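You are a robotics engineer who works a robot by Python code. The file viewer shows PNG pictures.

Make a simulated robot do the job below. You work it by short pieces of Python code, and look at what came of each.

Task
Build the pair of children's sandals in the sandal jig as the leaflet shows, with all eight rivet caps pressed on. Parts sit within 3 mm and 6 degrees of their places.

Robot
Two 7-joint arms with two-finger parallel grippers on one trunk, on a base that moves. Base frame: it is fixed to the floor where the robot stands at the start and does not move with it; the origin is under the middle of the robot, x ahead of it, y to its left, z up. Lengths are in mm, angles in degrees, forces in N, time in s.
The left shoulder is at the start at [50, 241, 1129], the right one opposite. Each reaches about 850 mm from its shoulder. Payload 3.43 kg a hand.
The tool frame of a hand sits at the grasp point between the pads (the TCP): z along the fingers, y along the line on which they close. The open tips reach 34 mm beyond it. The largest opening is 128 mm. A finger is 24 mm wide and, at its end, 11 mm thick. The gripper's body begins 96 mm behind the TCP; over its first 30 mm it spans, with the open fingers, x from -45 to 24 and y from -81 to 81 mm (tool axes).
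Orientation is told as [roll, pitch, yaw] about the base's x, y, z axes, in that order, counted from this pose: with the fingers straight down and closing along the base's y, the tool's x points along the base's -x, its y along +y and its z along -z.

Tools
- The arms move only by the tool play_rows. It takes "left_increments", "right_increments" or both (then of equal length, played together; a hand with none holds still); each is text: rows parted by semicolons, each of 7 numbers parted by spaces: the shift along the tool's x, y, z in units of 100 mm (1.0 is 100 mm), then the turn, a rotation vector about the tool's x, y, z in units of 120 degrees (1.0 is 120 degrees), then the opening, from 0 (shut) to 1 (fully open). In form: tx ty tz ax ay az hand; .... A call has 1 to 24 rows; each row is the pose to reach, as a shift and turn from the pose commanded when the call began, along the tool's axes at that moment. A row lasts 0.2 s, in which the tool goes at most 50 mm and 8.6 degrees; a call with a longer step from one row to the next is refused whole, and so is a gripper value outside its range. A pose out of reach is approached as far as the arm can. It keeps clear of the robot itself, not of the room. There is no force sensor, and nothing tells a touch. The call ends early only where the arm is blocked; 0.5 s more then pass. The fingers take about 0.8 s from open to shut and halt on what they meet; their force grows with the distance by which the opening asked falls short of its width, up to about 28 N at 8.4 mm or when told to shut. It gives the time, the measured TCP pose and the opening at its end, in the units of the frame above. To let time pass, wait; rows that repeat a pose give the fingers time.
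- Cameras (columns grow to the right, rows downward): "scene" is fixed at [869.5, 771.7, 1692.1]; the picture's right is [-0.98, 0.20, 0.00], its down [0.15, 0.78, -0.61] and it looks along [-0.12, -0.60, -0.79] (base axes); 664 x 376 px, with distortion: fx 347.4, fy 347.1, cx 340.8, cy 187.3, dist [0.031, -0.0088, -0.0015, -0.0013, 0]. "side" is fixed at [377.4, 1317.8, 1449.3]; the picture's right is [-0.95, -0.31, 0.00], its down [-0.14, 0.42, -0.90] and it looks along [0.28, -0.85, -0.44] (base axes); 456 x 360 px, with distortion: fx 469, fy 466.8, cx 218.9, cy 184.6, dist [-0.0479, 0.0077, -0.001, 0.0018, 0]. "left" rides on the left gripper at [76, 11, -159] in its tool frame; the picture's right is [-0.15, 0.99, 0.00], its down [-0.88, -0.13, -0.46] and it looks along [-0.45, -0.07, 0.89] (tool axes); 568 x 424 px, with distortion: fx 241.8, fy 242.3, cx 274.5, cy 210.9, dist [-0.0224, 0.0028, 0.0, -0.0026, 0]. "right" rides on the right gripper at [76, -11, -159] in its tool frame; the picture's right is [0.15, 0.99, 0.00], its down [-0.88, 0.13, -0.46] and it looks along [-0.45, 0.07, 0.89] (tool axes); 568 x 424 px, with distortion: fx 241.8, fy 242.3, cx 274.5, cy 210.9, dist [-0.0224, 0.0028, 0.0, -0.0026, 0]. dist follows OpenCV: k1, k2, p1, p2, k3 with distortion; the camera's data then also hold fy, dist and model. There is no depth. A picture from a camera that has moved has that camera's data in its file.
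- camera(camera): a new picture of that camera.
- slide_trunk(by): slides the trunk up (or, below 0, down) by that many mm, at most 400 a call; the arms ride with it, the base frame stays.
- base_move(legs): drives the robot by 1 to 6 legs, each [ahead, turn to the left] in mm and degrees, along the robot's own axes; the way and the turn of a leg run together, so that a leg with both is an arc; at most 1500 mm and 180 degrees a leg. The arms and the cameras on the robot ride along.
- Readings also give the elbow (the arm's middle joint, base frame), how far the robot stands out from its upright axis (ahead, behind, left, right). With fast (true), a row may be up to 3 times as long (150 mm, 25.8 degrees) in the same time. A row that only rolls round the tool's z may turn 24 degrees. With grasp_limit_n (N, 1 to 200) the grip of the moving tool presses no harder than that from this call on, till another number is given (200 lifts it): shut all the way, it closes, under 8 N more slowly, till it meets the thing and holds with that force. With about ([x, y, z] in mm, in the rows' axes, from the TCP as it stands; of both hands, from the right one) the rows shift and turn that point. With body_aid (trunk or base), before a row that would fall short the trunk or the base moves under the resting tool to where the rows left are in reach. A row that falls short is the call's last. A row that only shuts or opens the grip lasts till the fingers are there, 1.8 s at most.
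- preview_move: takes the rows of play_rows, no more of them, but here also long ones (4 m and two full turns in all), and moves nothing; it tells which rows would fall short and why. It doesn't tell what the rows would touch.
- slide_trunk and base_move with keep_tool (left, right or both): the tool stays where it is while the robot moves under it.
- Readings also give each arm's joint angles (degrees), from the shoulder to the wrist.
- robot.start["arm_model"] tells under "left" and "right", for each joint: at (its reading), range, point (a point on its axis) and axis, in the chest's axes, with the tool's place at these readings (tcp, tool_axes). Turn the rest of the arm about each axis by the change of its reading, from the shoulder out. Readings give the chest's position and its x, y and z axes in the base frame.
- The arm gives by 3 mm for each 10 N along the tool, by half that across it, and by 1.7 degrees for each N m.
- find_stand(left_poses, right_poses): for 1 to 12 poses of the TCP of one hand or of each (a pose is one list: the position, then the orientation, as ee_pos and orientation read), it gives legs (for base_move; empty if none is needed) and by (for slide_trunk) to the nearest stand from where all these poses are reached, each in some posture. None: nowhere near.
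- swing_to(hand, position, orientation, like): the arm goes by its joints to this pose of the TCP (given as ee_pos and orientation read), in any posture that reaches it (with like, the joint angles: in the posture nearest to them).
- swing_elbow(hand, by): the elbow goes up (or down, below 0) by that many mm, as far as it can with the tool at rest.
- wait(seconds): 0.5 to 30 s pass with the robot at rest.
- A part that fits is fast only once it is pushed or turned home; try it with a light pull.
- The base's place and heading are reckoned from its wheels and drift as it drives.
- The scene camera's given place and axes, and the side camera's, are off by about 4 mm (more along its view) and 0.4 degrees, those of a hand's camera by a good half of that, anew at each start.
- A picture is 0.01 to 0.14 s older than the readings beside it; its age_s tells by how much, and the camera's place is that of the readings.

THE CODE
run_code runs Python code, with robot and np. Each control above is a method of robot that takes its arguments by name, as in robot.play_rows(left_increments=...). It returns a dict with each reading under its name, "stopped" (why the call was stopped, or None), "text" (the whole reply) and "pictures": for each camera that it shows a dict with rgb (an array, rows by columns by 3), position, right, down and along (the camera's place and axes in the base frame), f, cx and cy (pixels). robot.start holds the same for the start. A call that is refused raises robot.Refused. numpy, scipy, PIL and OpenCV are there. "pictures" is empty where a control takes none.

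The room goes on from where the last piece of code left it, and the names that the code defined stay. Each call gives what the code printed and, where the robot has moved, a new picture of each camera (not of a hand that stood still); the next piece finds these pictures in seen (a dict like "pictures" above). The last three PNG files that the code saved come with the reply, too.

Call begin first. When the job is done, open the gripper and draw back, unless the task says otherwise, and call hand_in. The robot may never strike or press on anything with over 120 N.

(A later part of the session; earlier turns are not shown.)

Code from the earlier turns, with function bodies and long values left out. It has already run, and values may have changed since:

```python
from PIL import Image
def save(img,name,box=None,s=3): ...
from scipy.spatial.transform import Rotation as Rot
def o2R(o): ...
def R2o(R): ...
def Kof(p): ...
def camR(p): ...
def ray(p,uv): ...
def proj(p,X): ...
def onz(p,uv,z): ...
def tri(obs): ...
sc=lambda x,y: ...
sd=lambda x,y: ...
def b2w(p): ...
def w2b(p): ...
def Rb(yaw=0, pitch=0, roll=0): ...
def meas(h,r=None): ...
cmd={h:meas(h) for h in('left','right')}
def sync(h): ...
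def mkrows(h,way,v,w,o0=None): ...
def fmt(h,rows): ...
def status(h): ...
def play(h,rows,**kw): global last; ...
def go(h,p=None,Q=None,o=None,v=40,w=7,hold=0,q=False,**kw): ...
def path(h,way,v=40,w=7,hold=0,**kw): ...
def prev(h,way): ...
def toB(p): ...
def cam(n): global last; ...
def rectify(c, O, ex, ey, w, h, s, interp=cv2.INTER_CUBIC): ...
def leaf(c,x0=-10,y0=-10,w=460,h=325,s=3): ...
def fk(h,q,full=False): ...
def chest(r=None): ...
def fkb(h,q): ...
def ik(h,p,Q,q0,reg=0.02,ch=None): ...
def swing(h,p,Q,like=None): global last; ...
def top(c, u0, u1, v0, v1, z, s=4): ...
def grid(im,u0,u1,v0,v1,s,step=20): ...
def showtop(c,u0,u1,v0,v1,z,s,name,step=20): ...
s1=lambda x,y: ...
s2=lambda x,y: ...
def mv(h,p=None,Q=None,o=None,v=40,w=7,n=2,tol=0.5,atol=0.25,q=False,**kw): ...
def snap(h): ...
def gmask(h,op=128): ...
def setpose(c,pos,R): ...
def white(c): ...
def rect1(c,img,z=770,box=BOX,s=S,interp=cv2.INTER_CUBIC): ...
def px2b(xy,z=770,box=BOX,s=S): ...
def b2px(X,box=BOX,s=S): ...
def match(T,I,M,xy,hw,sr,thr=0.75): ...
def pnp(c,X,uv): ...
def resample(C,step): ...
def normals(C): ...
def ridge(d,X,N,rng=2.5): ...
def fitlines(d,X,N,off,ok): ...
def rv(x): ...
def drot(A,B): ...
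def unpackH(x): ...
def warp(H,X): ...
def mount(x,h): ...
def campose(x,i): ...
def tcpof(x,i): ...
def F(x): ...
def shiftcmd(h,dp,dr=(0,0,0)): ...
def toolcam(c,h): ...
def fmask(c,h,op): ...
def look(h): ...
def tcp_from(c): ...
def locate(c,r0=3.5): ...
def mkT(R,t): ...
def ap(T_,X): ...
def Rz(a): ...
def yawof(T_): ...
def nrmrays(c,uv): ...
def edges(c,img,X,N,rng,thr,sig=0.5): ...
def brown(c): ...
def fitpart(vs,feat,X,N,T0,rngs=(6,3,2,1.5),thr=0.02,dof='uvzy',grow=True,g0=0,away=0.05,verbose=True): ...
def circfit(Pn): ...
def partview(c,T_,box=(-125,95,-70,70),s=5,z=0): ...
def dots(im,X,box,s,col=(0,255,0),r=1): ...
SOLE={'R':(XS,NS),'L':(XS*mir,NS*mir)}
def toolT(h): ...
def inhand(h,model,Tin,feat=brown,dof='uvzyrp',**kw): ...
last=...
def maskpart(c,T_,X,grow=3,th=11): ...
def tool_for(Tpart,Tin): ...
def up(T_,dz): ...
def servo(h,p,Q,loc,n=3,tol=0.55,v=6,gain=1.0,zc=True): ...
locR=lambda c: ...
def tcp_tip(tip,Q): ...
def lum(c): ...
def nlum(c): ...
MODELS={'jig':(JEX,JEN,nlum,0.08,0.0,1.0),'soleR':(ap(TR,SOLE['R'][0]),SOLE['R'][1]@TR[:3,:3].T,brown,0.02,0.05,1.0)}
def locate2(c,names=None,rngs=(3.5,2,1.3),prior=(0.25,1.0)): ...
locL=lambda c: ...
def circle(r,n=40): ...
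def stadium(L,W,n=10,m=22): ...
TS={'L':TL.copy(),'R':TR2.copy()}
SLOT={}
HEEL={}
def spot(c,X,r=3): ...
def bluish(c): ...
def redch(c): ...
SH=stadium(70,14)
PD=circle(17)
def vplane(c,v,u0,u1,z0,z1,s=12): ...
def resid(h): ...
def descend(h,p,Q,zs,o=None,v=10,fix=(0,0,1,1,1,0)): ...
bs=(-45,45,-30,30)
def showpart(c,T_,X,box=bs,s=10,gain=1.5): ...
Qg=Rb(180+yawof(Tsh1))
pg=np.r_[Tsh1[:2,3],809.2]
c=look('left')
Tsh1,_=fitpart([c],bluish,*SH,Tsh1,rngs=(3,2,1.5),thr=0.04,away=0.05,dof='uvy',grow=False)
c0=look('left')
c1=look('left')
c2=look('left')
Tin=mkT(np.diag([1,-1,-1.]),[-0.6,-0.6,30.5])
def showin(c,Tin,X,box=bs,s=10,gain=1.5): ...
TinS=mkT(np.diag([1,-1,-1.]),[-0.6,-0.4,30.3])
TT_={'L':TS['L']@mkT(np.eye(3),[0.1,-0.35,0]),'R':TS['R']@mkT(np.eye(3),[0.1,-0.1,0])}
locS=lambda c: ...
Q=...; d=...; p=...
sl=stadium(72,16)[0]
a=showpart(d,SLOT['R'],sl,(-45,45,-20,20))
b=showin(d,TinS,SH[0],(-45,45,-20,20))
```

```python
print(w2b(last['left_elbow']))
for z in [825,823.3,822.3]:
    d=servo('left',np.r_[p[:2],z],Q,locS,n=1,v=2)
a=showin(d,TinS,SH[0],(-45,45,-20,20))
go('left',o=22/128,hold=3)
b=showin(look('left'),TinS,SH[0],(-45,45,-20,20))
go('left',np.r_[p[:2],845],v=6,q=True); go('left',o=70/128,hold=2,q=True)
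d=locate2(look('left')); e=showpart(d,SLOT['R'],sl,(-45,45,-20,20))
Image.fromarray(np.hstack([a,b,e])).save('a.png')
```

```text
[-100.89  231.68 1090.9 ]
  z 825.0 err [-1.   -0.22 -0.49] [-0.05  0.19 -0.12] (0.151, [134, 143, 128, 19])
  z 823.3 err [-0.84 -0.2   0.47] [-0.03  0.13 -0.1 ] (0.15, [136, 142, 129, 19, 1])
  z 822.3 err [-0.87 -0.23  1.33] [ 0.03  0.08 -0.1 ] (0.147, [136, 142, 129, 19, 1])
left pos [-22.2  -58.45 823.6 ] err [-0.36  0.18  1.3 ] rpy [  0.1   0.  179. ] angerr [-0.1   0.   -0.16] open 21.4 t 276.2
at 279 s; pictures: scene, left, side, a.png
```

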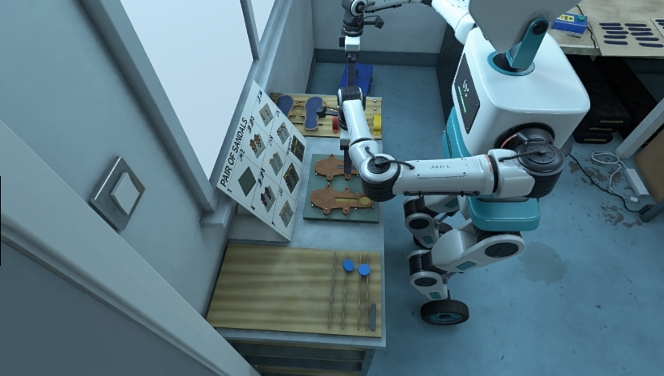

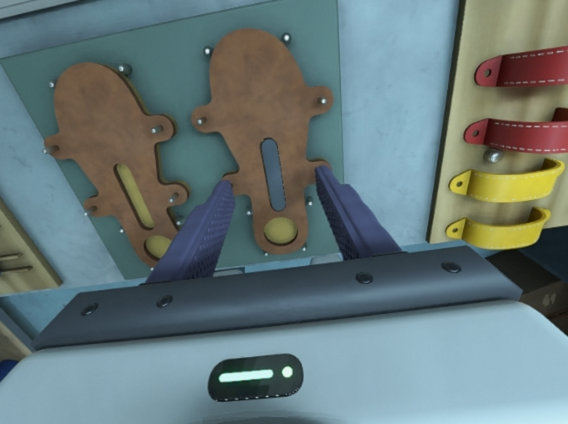

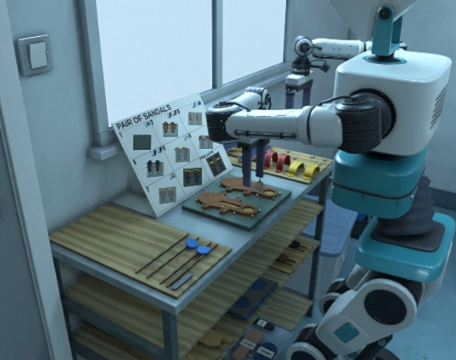

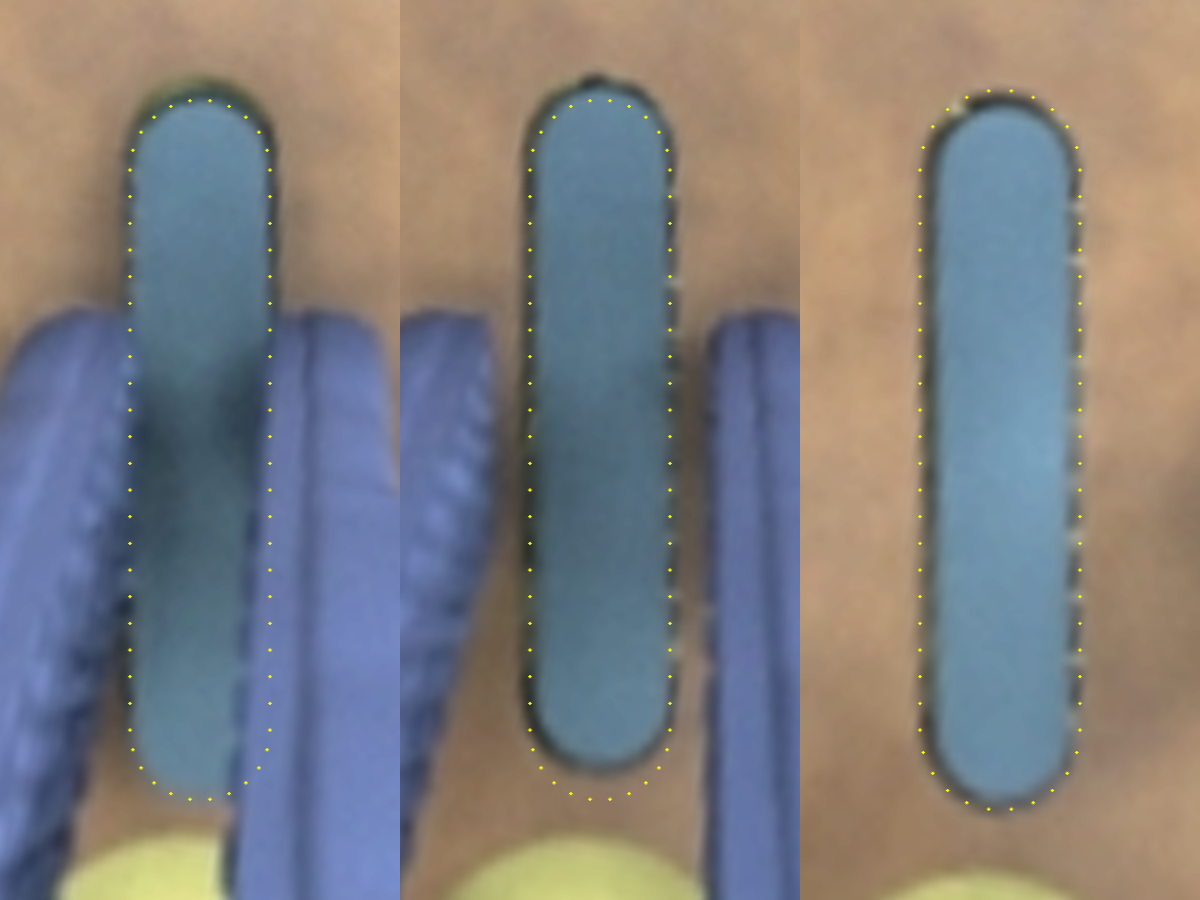

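```python
go('left',[-20,-58,865],q=True)
go('left',[-107,430,865],Rb(179),o=84/128,q=True)
descend('left',[-108,430,803.3],Rb(179),[34,28,22,17,13])
c=look('left'); Tsh2,_=fitpart([c],bluish,*SH,mkT(Rz(89),[-106.5,430,772.8]),rngs=(4,2,1.5),thr=0.04,away=0.05,dof='uvy',grow=False)
a=showpart(c,Tsh2,SH[0],(-55,55,-30,30))
Image.fromarray(a).save('a.png')
```

```text
reading offset [-0.68  0.99  0.5   0.    0.18 -0.  ]
fit t [-107.44  431.57  772.8 ] rpy [ 0.    0.   87.96] grow 0.00 med 0.18 p90 0.52 n [36]
at 286 s; pictures: scene, left, side, a.png
```

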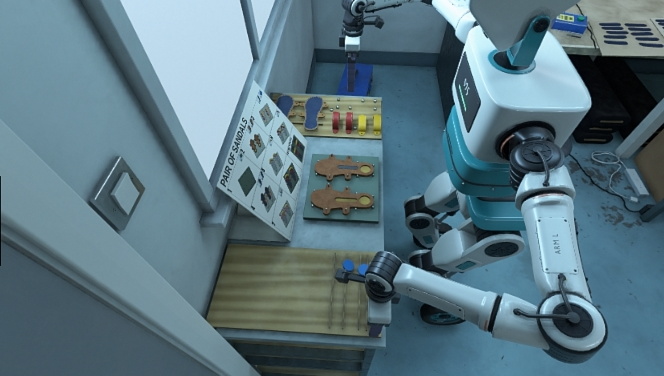

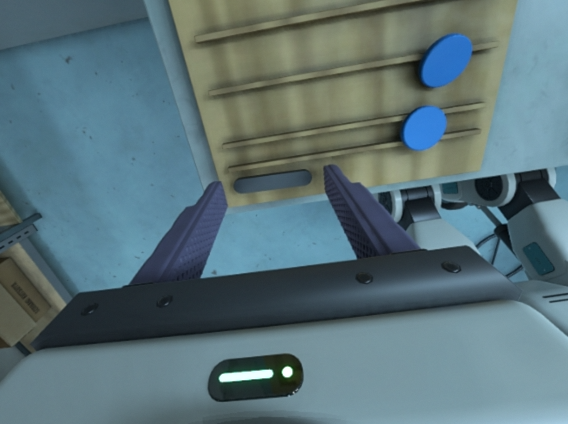

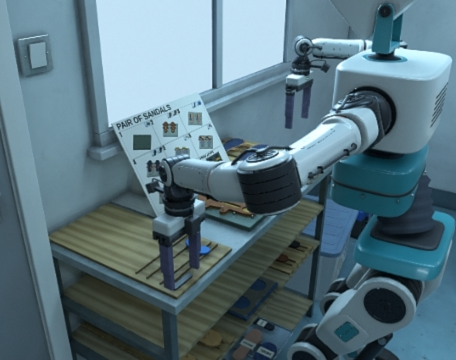

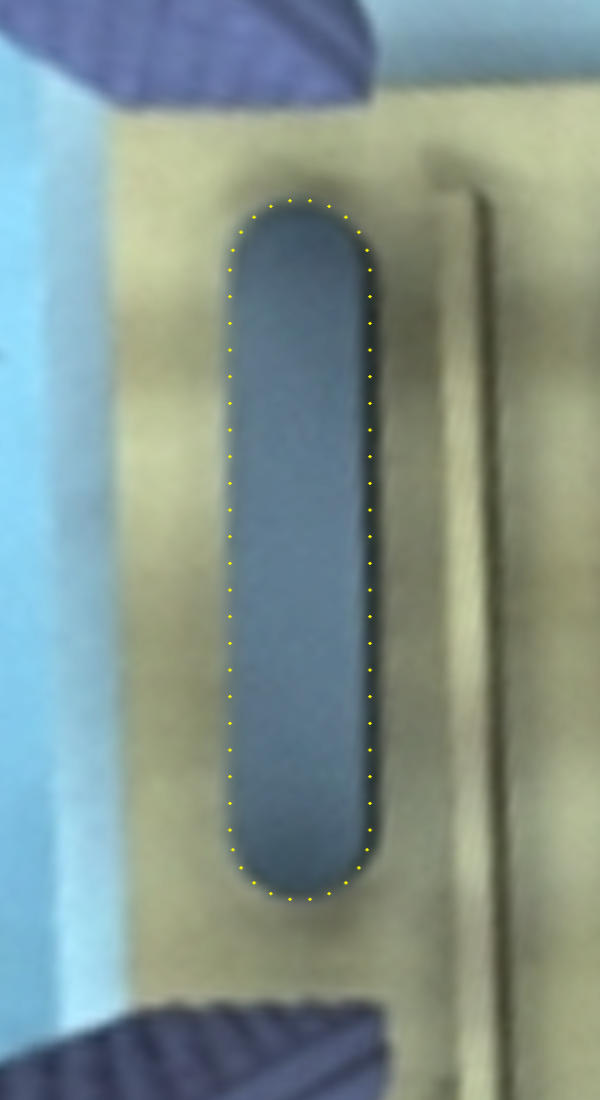

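```python
Qg=Rb(yawof(Tsh2)+90); pg=np.r_[Tsh2[0,3]-2.0,Tsh2[1,3]+0.3,802.8]
go('left',pg+[0,0,8],Qg,o=80/128,v=4,hold=1,q=True)
go('left',pg,v=3,hold=2); c0=look('left')
go('left',o=0,hold=3); c1=look('left')
go('left',pg+[0,0,3],v=2,hold=1,q=True)
go('left',pg+[0,0,12],v=3,hold=2); c2=look('left')
Tin=mkT(Qg.T@Tsh2[:3,:3],[1.4,-0.4,30.2])
Image.fromarray(np.hstack([showin(c_,Tin,SH[0],(-45,45,-20,20)) for c_ in(c0,c1,c2)])).save('a.png')
```

```text
left pos [-110.52  432.31  803.2 ] err [-1.08  0.43  0.4 ] rpy [ -0.1  -0.1 178.4] angerr [0.1  0.1  0.44] open 79.7 t 287.6
left pos [-110.62  432.28  803.2 ] err [-1.17  0.41  0.4 ] rpy [ -0.1  -0.1 178.4] angerr [0.1  0.1  0.44] open 68.8 t 289.0
left pos [-111.03  432.69  816.  ] err [-1.59  0.82  1.2 ] rpy [ -0.1   0.  178.4] angerr [ 0.1  -0.    0.44] open 68.8 t 291.0
at 291 s; pictures: scene, left, side, a.png
```

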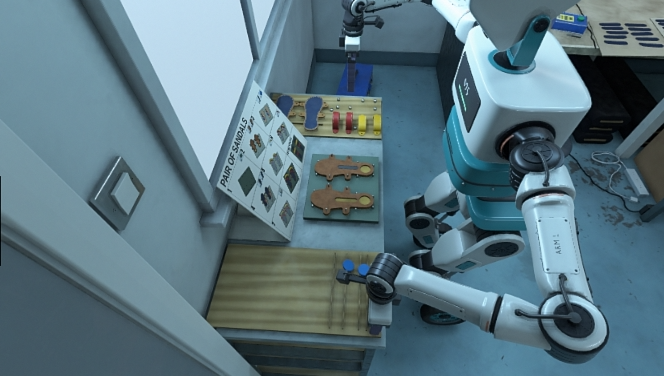

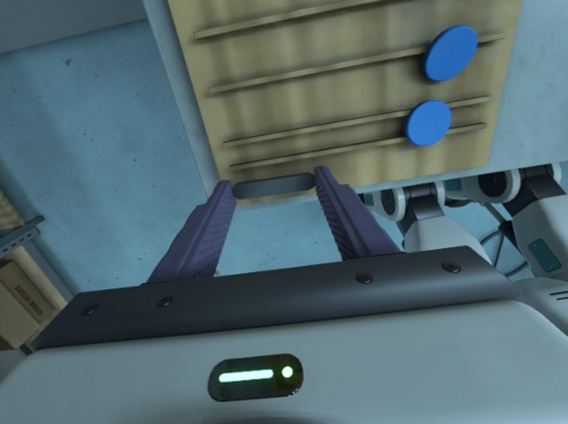

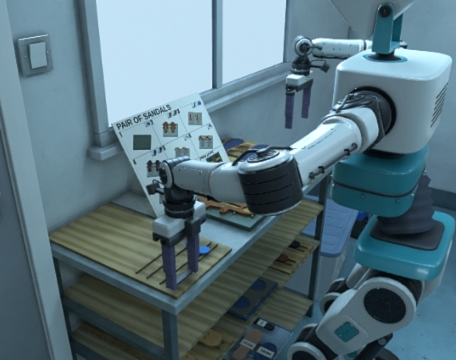

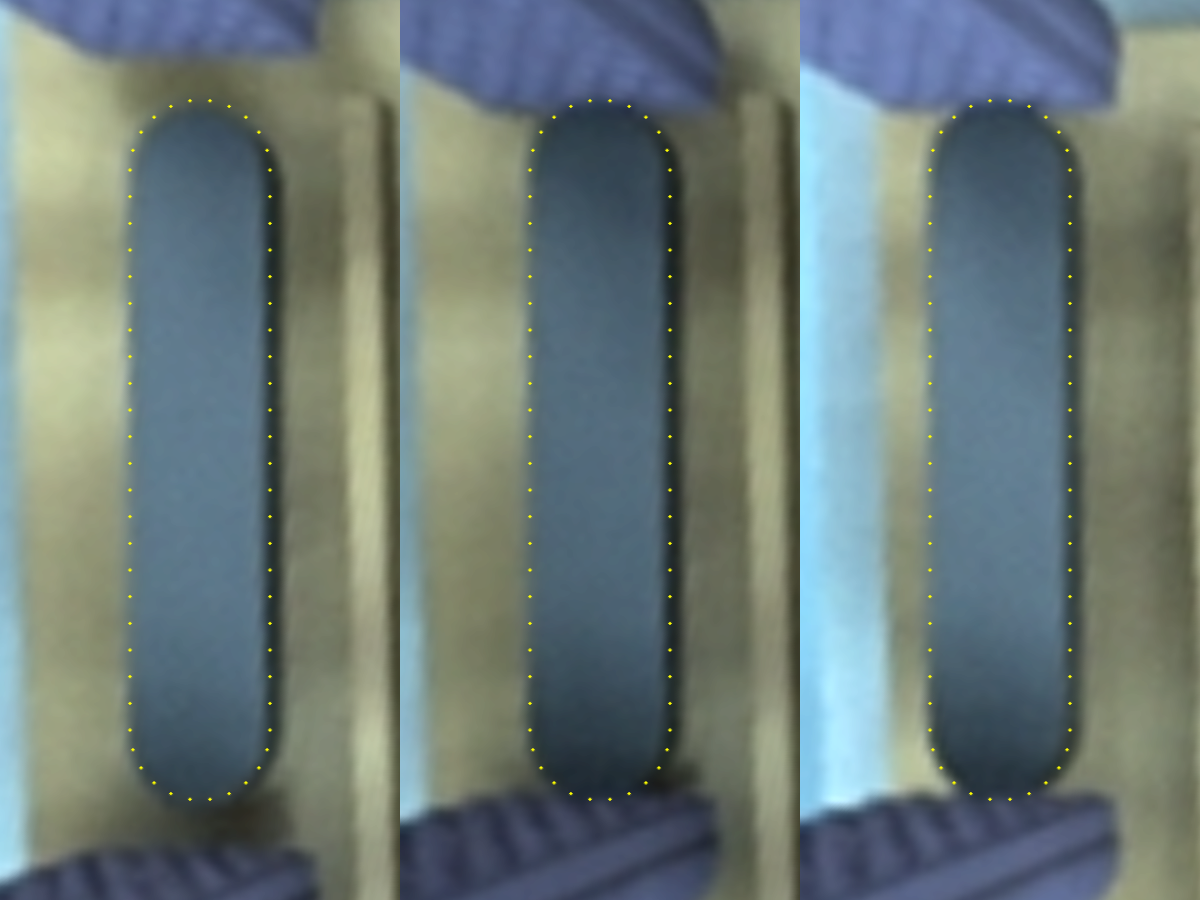

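```python
TinS=Tin.copy(); TinS[:3,3]=[1.1,-0.4,30.2]
go('left',pg+[0,0,50],v=10,q=True)
p,Q=tool_for(up(SLOT['L'],4.5+25),TinS); print(p,R2o(Q))
go('left',[-40,250,855],Rb(135),v=20,w=5,q=True)
go('left',[p[0],p[1],852],Q,v=20,w=5)
for dz in [12,3]:
    p,Q=tool_for(up(SLOT['L'],4.5+dz),TinS); d=servo('left',p,Q,locS,n=4,v=8,tol=0.5,gain=0.8)
a=showpart(d,SLOT['L'],sl,(-45,45,-20,20)); b=showin(d,TinS,SH[0],(-45,45,-20,20))
Image.fromarray(np.hstack([a,b])).save('a.png')
```

```text
[-22.12  78.09 848.7 ] [ 0.    0.   89.69]
left pos [-22.92  77.52 852.  ] err [-0.8  -0.57 -0.  ] rpy [-0.3  0.2 89.8] angerr [-0.2  -0.3   0.11] open 68.8 t 297.2
  z 835.7 err [-1.43  0.59 -0.16] [-0.11 -0.12  0.16] (0.148, [71, 63, 120, 11, 2])
  z 835.7 err [-0.48  0.63 -0.29] [-0.13 -0.1   0.16] (0.153, [71, 63, 122, 11])
  z 835.7 err [ 0.84 -0.69  0.38] [ 0.1   0.07 -0.31] (0.139, [71, 64, 122, 11, 4])
  z 835.7 err [-0.72  0.07  0.48] [ 0.   -0.01  0.25] (0.138, [71, 64, 122, 11, 4])
  z 826.7 err [ 0.06  0.27 -0.54] [0.07 0.04 0.28] (0.15, [69, 61, 121, 10])
  z 826.7 err [0.93 0.37 0.32] [ 0.04  0.04 -0.24] (0.15, [69, 61, 121, 11])
  z 826.7 err [ 0.01  0.2  -0.5 ] [0.07 0.04 0.26] (0.15, [69, 61, 121, 10])
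  z 826.7 err [ 0.01 -0.59  0.19] [ 0.02  0.03 -0.24] (0.156, [70, 62, 119, 10])
at 302 s; pictures: scene, left, side, a.png
```

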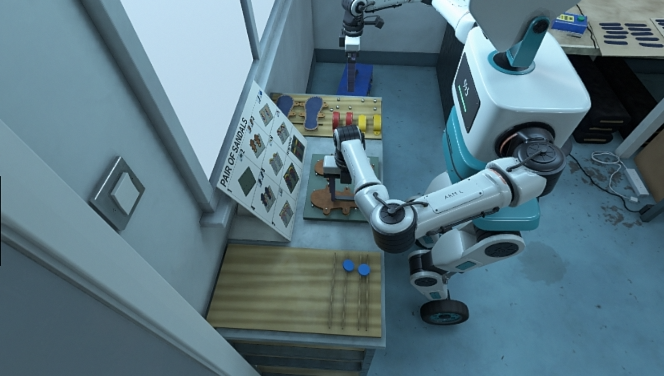

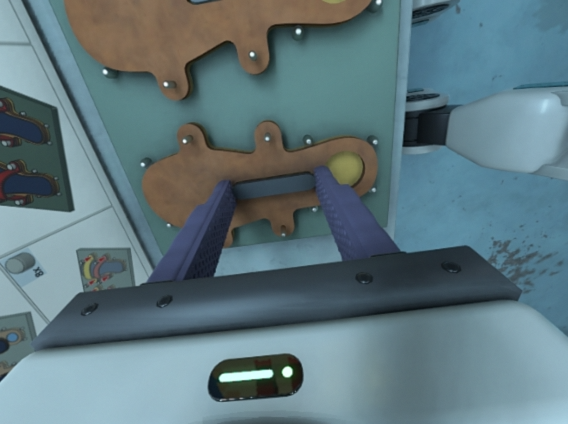

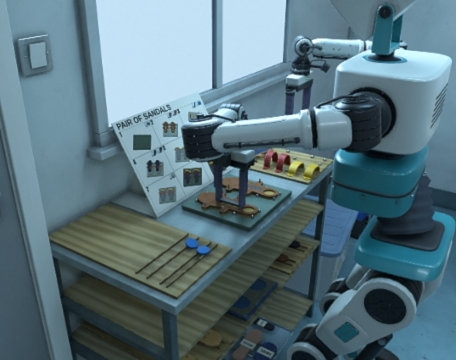

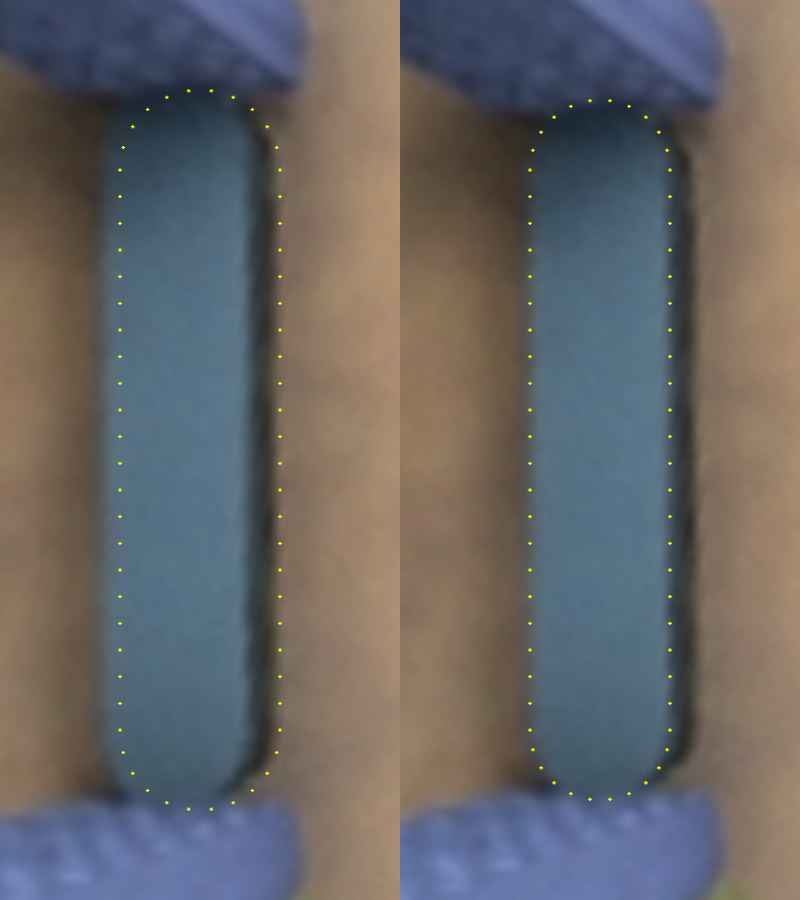

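```python
shiftcmd('left',[0,-0.7,0])
for z in [825.3,823.5]:
    d=servo('left',np.r_[p[:2],z],Q,locS,n=1,v=2)
a=showpart(d,SLOT['L'],sl,(-45,45,-20,20)); b=showin(d,TinS,SH[0],(-45,45,-20,20))
Image.fromarray(np.hstack([a,b])).save('a.png')
```

```text
z 825.3 err [0.05 0.26 0.67] [ 0.04  0.03 -0.24] (0.156, [69, 61, 120, 10])
  z 823.5 err [-1.03  0.25  0.35] [ 0.07  0.01 -0.24] (0.159, [70, 60, 119, 11])
at 303 s; pictures: scene, left, side, a.png
```

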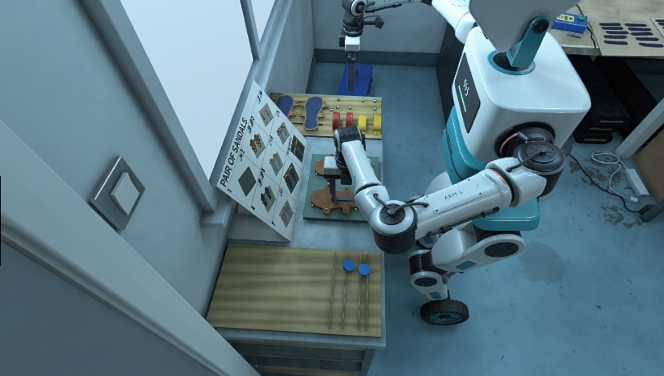

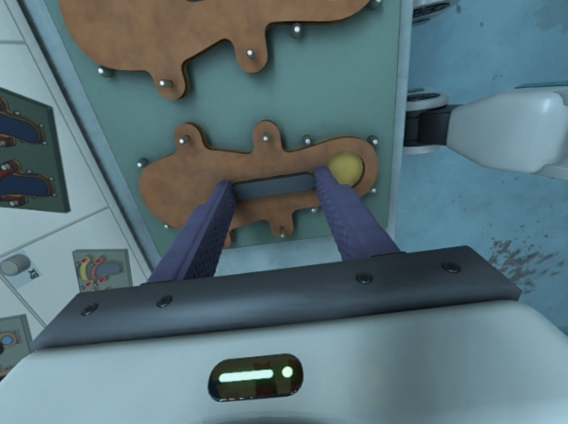

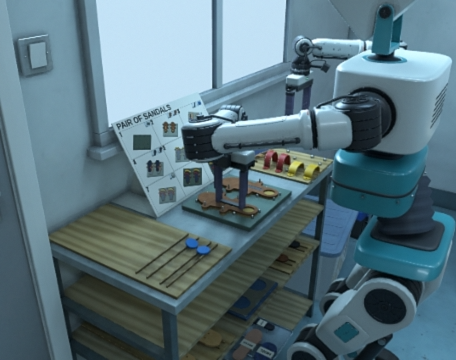

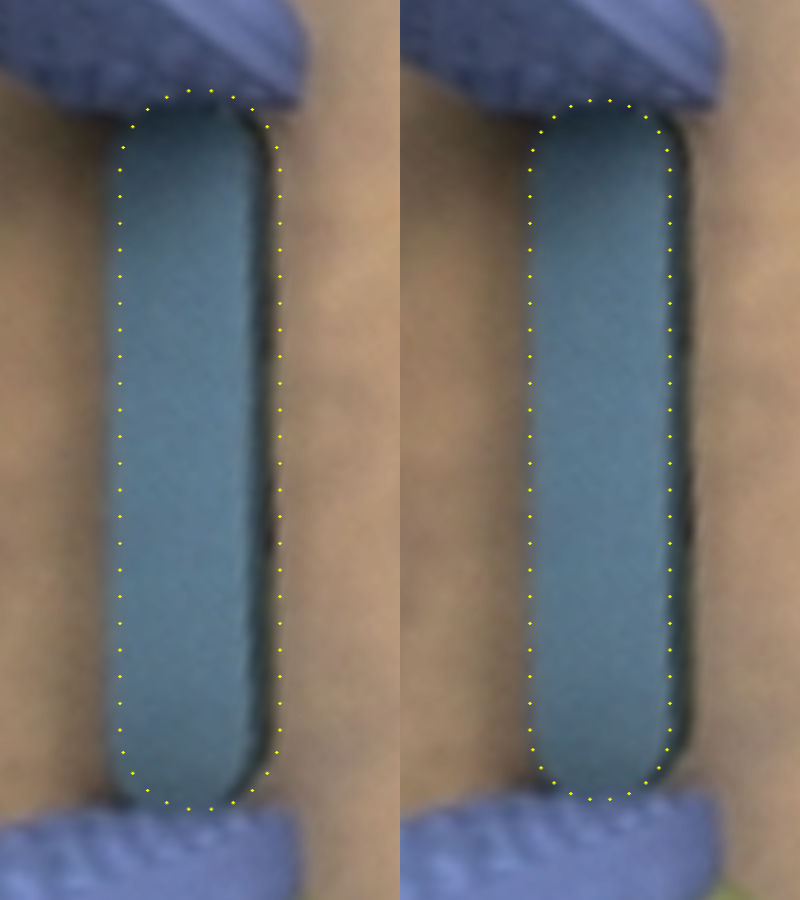

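```python
shiftcmd('left',[-0.5,0,0])
d=servo('left',np.r_[p[:2],823.5],Q,locS,n=1,v=2)
d=servo('left',np.r_[p[:2],822.5],Q,locS,n=1,v=2)
e=tcp_from(d)[0]-p
if np.abs(e[:2]).max()<0.7:
    go('left',o=78/128,hold=3)
    b=showin(look('left'),TinS,SH[0],(-45,45,-20,20))
    go('left',np.r_[p[:2],850],v=6,q=True); go('left',[p[0],p[1]+50,850],o=1,hold=2,q=True)
    d=locate2(look('left')); e=showpart(d,SLOT['L'],sl,(-45,45,-20,20))
    Image.fromarray(np.hstack([b,e])).save('a.png')
```

```text
z 823.5 err [0.01 0.51 0.28] [ 0.09  0.03 -0.19] (0.147, [70, 60, 121, 10])
  z 822.5 err [0.07 0.34 1.16] [ 0.06 -0.03 -0.24] (0.147, [70, 60, 119, 10])
left pos [-22.46  77.33 823.6 ] err [-0.34 -0.76  1.1 ] rpy [ 0.1  0.  89.4] angerr [ 0.    0.1  -0.29] open 78.3 t 305.4
at 308 s; pictures: scene, left, side, a.png
```

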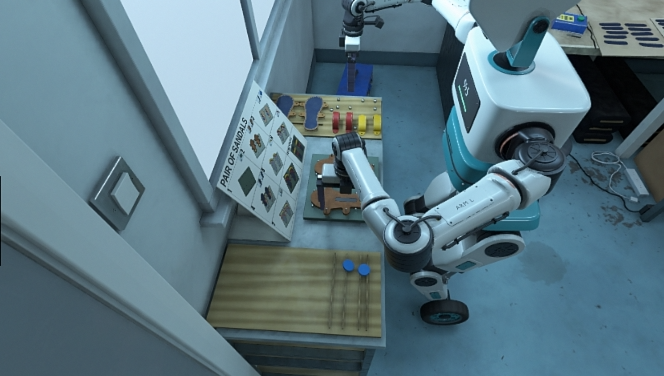

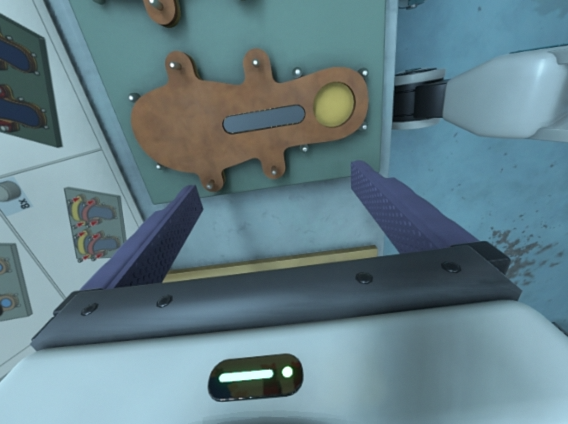

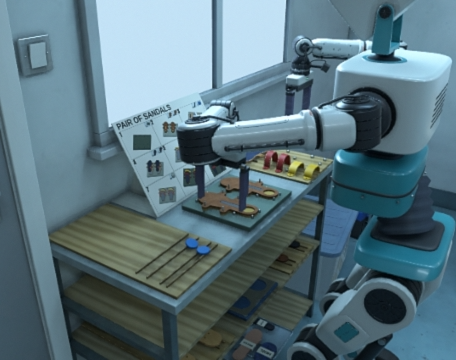

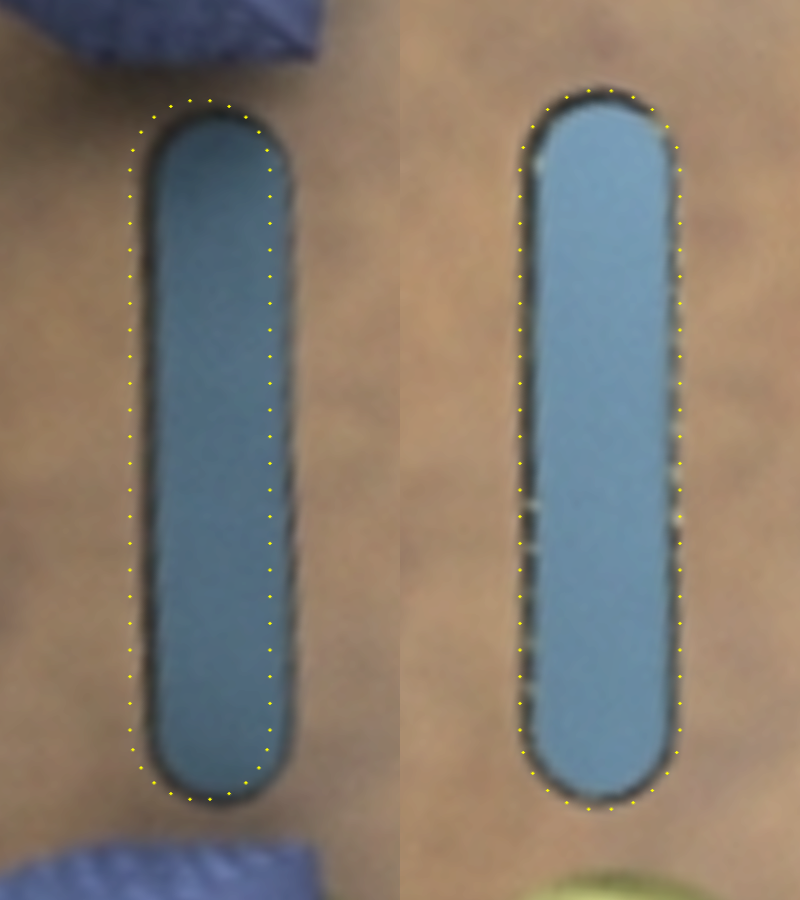

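```python
go('left',[-50,220,865],Rb(135),q=True)
go('left',[-82,307,860],Rb(180),o=48/128,q=True)
descend('left',[-82,307.5,809],Rb(180),[34,28,22,17,13])
bp=(-25,25,-25,25)
def fitpad(c,T0,dof='uv'): return fitpart([c],bluish,*PD,T0,rngs=(3,2,1.5),thr=0.05,away=0.05,dof=dof,grow=False)[0]
c=look('left'); Tp2=fitpad(c,mkT(np.eye(3),[-82,307.5,778.8])); a=showpart(c,Tp2,PD[0],bp)
pg=np.r_[Tp2[:2,3]+[0,0.3],809.0]
go('left',pg,v=4,hold=2,o=44/128); c0=look('left')
go('left',o=0,hold=3); c1=look('left')
go('left',pg+[0,0,3],v=2,hold=1,q=True)
go('left',pg+[0,0,15],v=4,hold=2); c2=look('left')
Tin=mkT(np.diag([1,-1,-1.]),[0,-0.4,30.3])
Image.fromarray(np.hstack([a]+[showin(c_,Tin,PD[0],bp) for c_ in(c0,c2)])).save('a.png')
```

```text
reading offset [-0.05  0.21  1.16  0.22  0.02 -0.34]
fit t [-82.99 307.48 778.8 ] rpy [0. 0. 0.] grow 0.00 med 0.12 p90 0.42 n [25]
left pos [-83.76 308.23 810.2 ] err [-0.77  0.45  1.2 ] rpy [ -0.1   0.1 179.7] angerr [-0.12 -0.12 -0.3 ] open 44.5 t 316.1
left pos [-83.95 307.77 810.1 ] err [-0.96 -0.01  1.1 ] rpy [  0.    0.1 179.8] angerr [-0.22 -0.12 -0.2 ] open 32.2 t 317.5
left pos [-80.78 308.29 823.7 ] err [ 2.21  0.51 -0.3 ] rpy [  0.    0.1 179.8] angerr [-0.22 -0.12 -0.2 ] open 32.2 t 319.4
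at 319 s; pictures: scene, left, side, a.png
```

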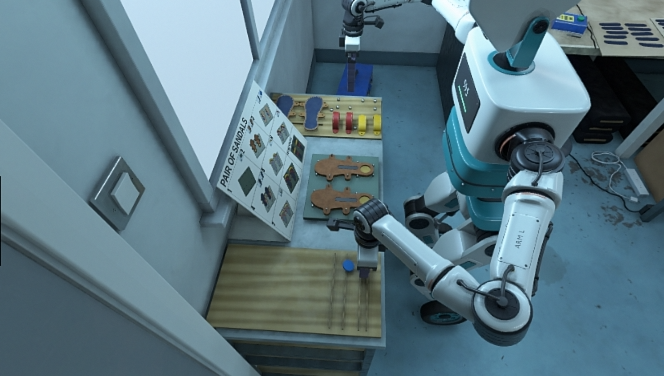

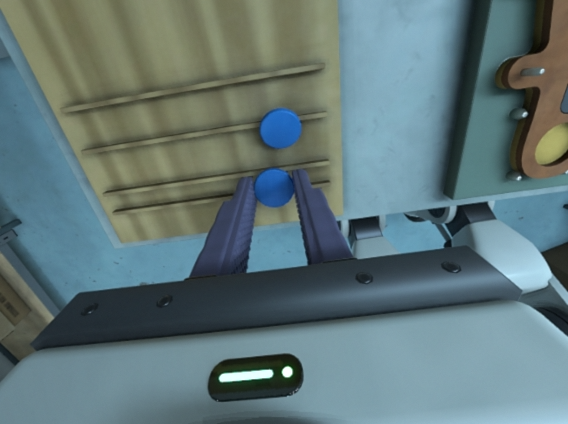

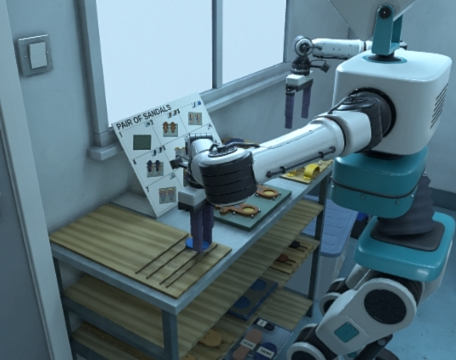

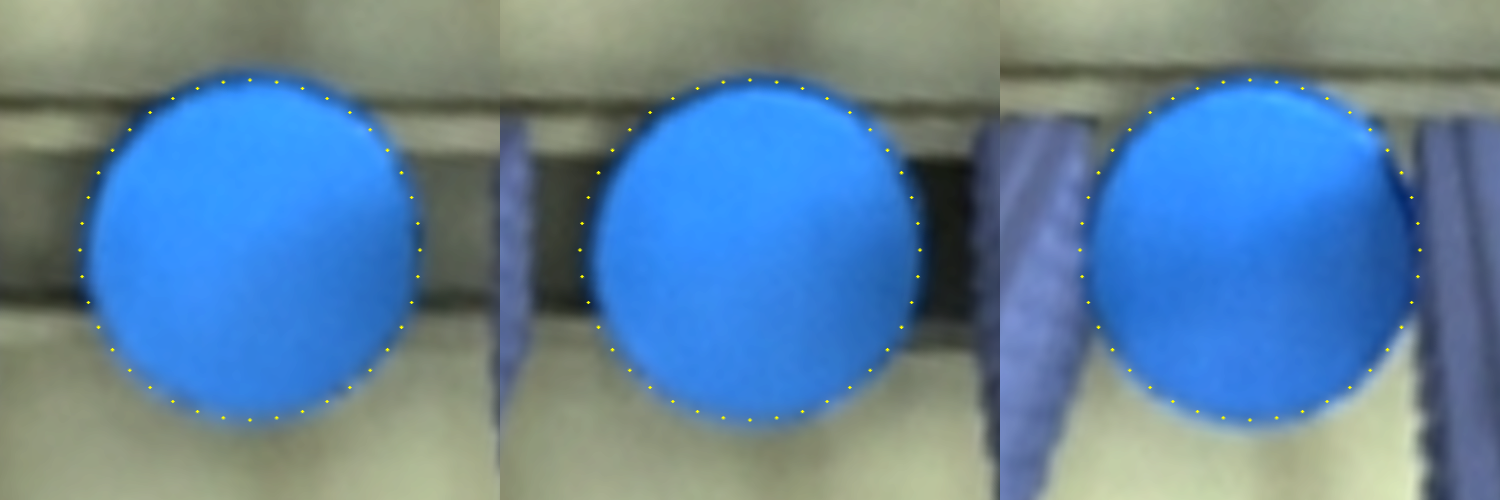

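```python
TinP=mkT(np.diag([1,-1,-1.]),[-0.6,-0.3,30.2])
locP=lambda c: locate2(maskpart(c,toolT('left')@TinP,PD[0],th=5))
HT={k:mkT(np.eye(3),ap(TT_[k],[-88,2.1*(1 if k=='R' else -1),0])) for k in 'LR'}; print(HT['L'][:3,3],HT['R'][:3,3],HEEL['L'][:3,3],HEEL['R'][:3,3])
go('left',pg+[0,0,48],v=15,q=True)
p,Q=tool_for(up(HT['R'],4.5+25),TinP)
go('left',[p[0],p[1],855],Q,v=22)
for dz in [12,3]:
    p,Q=tool_for(up(HT['R'],4.5+dz),TinP); d=servo('left',p,Q,locP,n=4,v=8,tol=0.55,gain=0.7)
rc=circle(18)[0]
a=showpart(d,HT['R'],rc,bp); b=showin(d,TinP,PD[0],bp)
Image.fromarray(np.hstack([a,b])).save('a.png')
```

```text
[-81.69  75.21 789.  ] [-82.34 -55.24 789.  ] [-81.68  75.41 789.  ] [-82.39 -55.2  789.  ]
left pos [-82.65 -55.39 856.4 ] err [-0.91  0.15  1.4 ] rpy [  0.2   0.2 179.9] angerr [-0.2 -0.2 -0.1] open 32.0 t 324.3
  z 835.7 err [-0.22  0.06  0.59] [-0.1  -0.13 -0.38] (0.148, [82, 131, 114, 19])
  z 835.7 err [-0.4   0.06  0.56] [-0.11 -0.14  0.13] (0.153, [82, 130, 113, 19])
  z 826.7 err [-0.43  0.42  0.37] [-0.14 -0.13  0.1 ] (0.159, [76, 135, 103, 19])
at 327 s; pictures: scene, left, side, a.png
```

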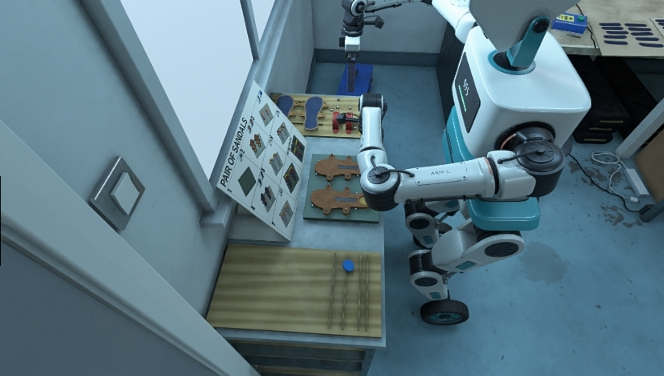

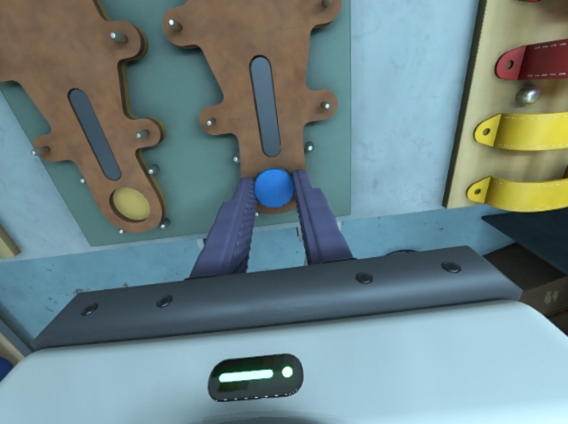

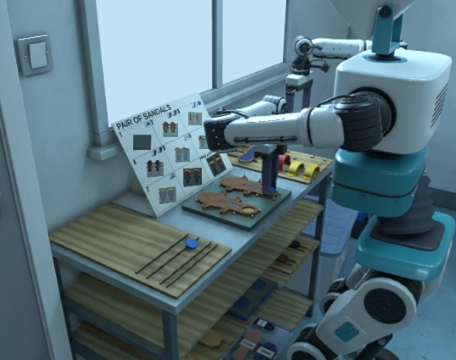

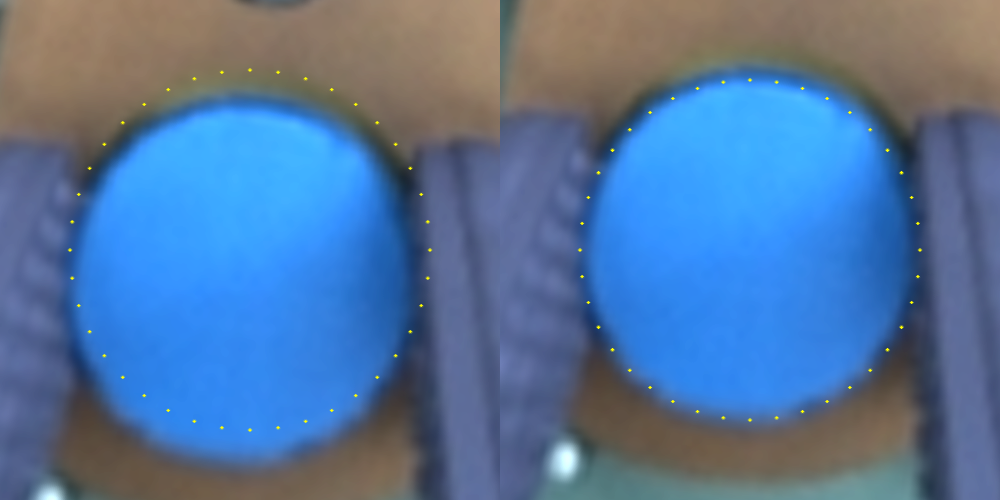

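```python
def fine(h,p,Q,loc,tol=0.62,n=4,v=3):
    """the arm moves in 1 mm steps: nudge the aim until the nearest step is taken"""
    for i in range(n):
        go(h,p,Q,v=v,hold=1,q=True); d=loc(look(h)); pt,Qt=tcp_from(d); e=pt-p; a=drot(Qt,Q)
        print('  z %.1f err'%p[2],e,a,d.get('rms'))
        if np.abs(e[:2]).max()<tol or i==n-1: break
        s=np.where(np.abs(e[:2])>=tol,np.sign(e[:2])*np.maximum(0.35,np.abs(e[:2])-0.55),0); shiftcmd(h,[*s,0])
    return d,e
for z in [825.2,823.8]: d,e=fine('left',np.r_[p[:2],z],Q,locP)
d,e=fine('left',np.r_[p[:2],822.5],Q,locP,n=1)
if np.abs(e[:2]).max()<0.75:
    go('left',o=42/128,hold=3)
    b=showin(look('left'),TinP,PD[0],bp)
    go('left',np.r_[p[:2],850],v=6,q=True); go('left',[p[0]-10,p[1]+30,850],o=1,hold=2,q=True)
    d=locate2(look('left')); e=showpart(d,HT['R'],rc,bp)
    Image.fromarray(np.hstack([b,e])).save('a.png')
```

```text
z 825.2 err [-0.5   0.25  0.71] [-0.13 -0.15  0.08] (0.149, [76, 134, 102, 19])
  z 823.8 err [-0.32  0.45  0.07] [-0.14 -0.14  0.1 ] (0.161, [75, 132, 101, 19])
  z 822.5 err [-0.39  0.29  0.86] [-0.12 -0.15  0.09] (0.157, [75, 133, 101, 19])
left pos [-82.77 -55.73 824.4 ] err [-1.02 -0.19  1.9 ] rpy [   0.2    0.  -179.8] angerr [-0.2 -0.   0.2] open 41.8 t 329.5
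at 332 s; pictures: scene, left, side, a.png
```

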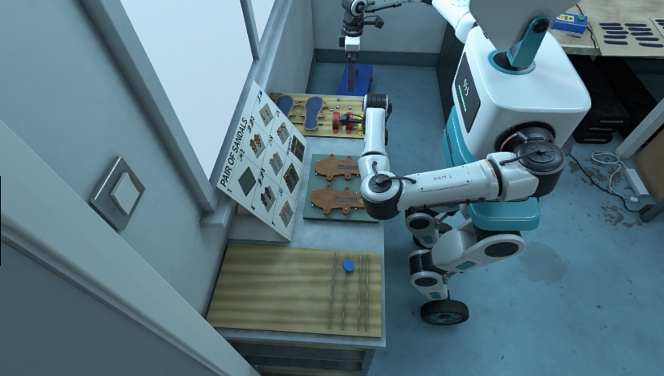

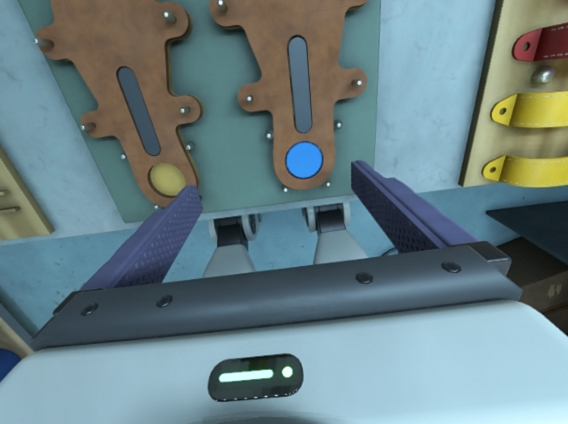

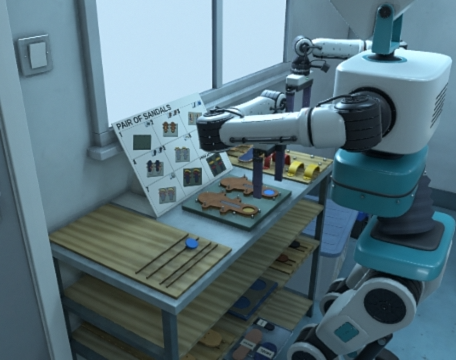

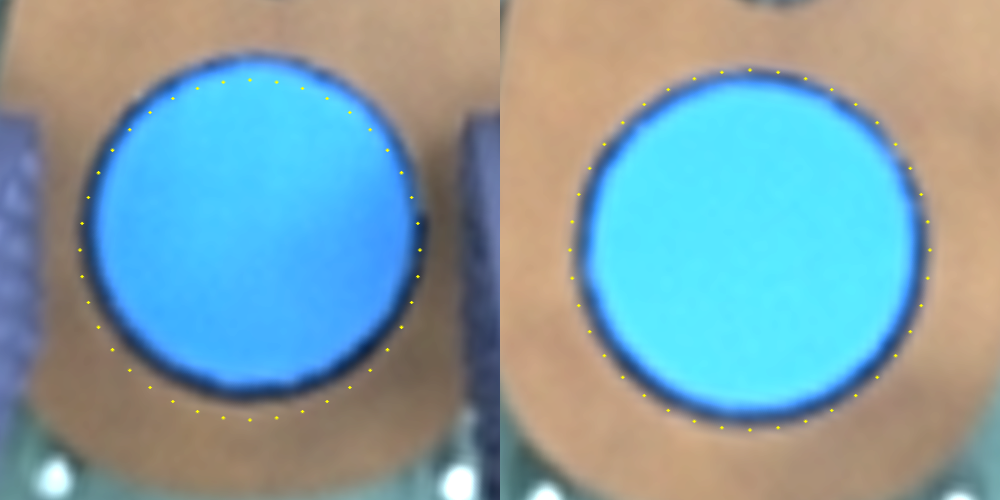

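```python
go('left',[-60,100,865],q=True)
Qt_=Rb(180,19); print(Qt_[:,2])
Tp1=mkT(Rot.from_euler('y',-19,degrees=True).as_matrix(),[-37.7,296,778.0]); n=Tp1[:3,2]
go('left',Tp1[:3,3]+n*80,Qt_,o=46/128,q=True)
rs=[];vs=[]
for k in [62,55,48,43]:
    go('left',Tp1[:3,3]+n*k,Qt_,v=10,hold=1,q=True); rs.append(resid('left'))
m=np.mean(rs,0); print(m); shiftcmd('left',[0,0,m[2]],[m[3],m[4],0])
c=look('left'); Tq=fitpad(c,Tp1,'uv')
# the rail gives a local reference: draw its top edges
im=showpart(c,Tq,PD[0],(-30,30,-35,35)); 
Image.fromarray(np.hstack([im,grid(np.clip(top(c,-75,-15,261,331,774.3,10)*1.5,0,255).astype(np.uint8),-75,-15,261,331,10,5)])).save('a.png')
```

```text
[ 0.33 -0.   -0.95]
[-2.07 -0.88  0.06 -0.05  0.1  -0.09]
fit t [-37.86 296.97 778.  ] rpy [  0. -19.   0.] grow 0.00 med 0.10 p90 0.26 n [25]
at 337 s; pictures: scene, left, side, a.png
```

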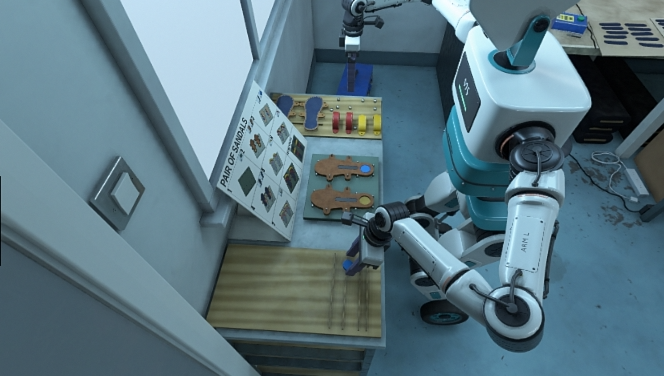

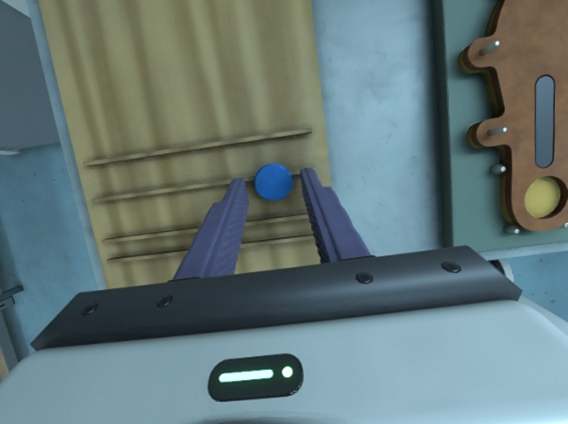

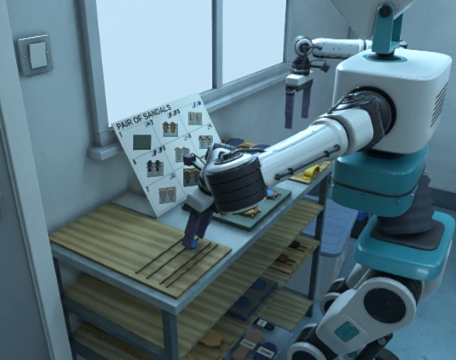

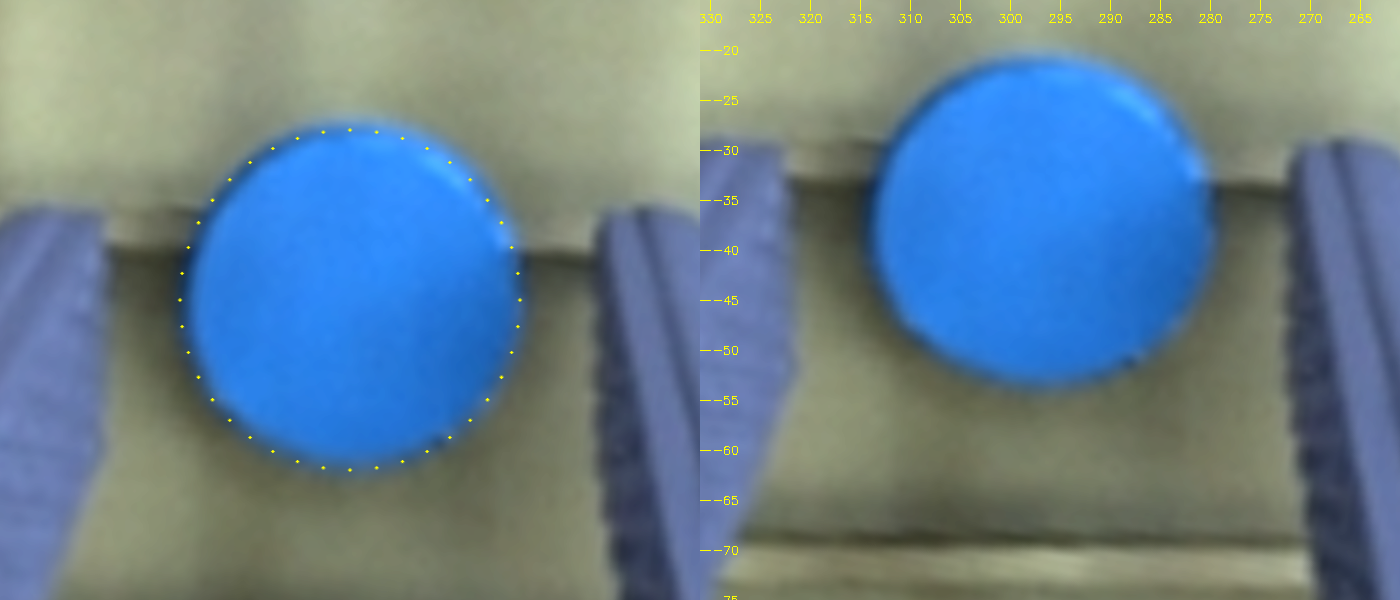

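```python
Qt_=Rb(180,17.3); Tp1=mkT(Rot.from_euler('y',-17.3,degrees=True).as_matrix(),[-38.0,297.0,777.6]); n=Tp1[:3,2]
pg=Tp1[:3,3]+n*30.0
go('left',pg+n*6,Qt_,v=4,hold=1,q=True)
go('left',pg,v=3,hold=2); c0=look('left')
go('left',o=0,hold=3); c1=look('left')
go('left',pg+[0,0,3],v=2,hold=1,q=True)
go('left',pg+[0,0,12],v=4,hold=1); 
go('left',[-38,297,825],Rb(180),v=5,w=4,hold=2); c2=look('left')
Tin=mkT(np.diag([1,-1,-1.]),[0,-0.3,30.0])
Image.fromarray(np.hstack([showin(c_,Tin,PD[0],bp) for c_ in(c0,c1,c2)])).save('a.png')
```

```text
left pos [-48.18 297.93 807.2 ] err [-1.26  0.93  0.96] rpy [   0.3   17.5 -179.5] angerr [-0.29 -0.2   0.41] open 45.4 t 338.9
left pos [-48.64 297.7  807.1 ] err [-1.72  0.7   0.86] rpy [   0.3   17.7 -179.7] angerr [-0.29 -0.4   0.21] open 32.0 t 340.3
left pos [-48.64 297.7  817.5 ] err [-1.72  0.7  -0.74] rpy [   0.5   17.5 -179.5] angerr [-0.48 -0.2   0.35] open 32.0 t 341.9
left pos [-39.15 295.44 825.3 ] err [-1.15 -1.56  0.3 ] rpy [   0.2    0.2 -179.7] angerr [-0.2 -0.2  0.3] open 32.0 t 343.5
at 344 s; pictures: scene, left, side, a.png
```

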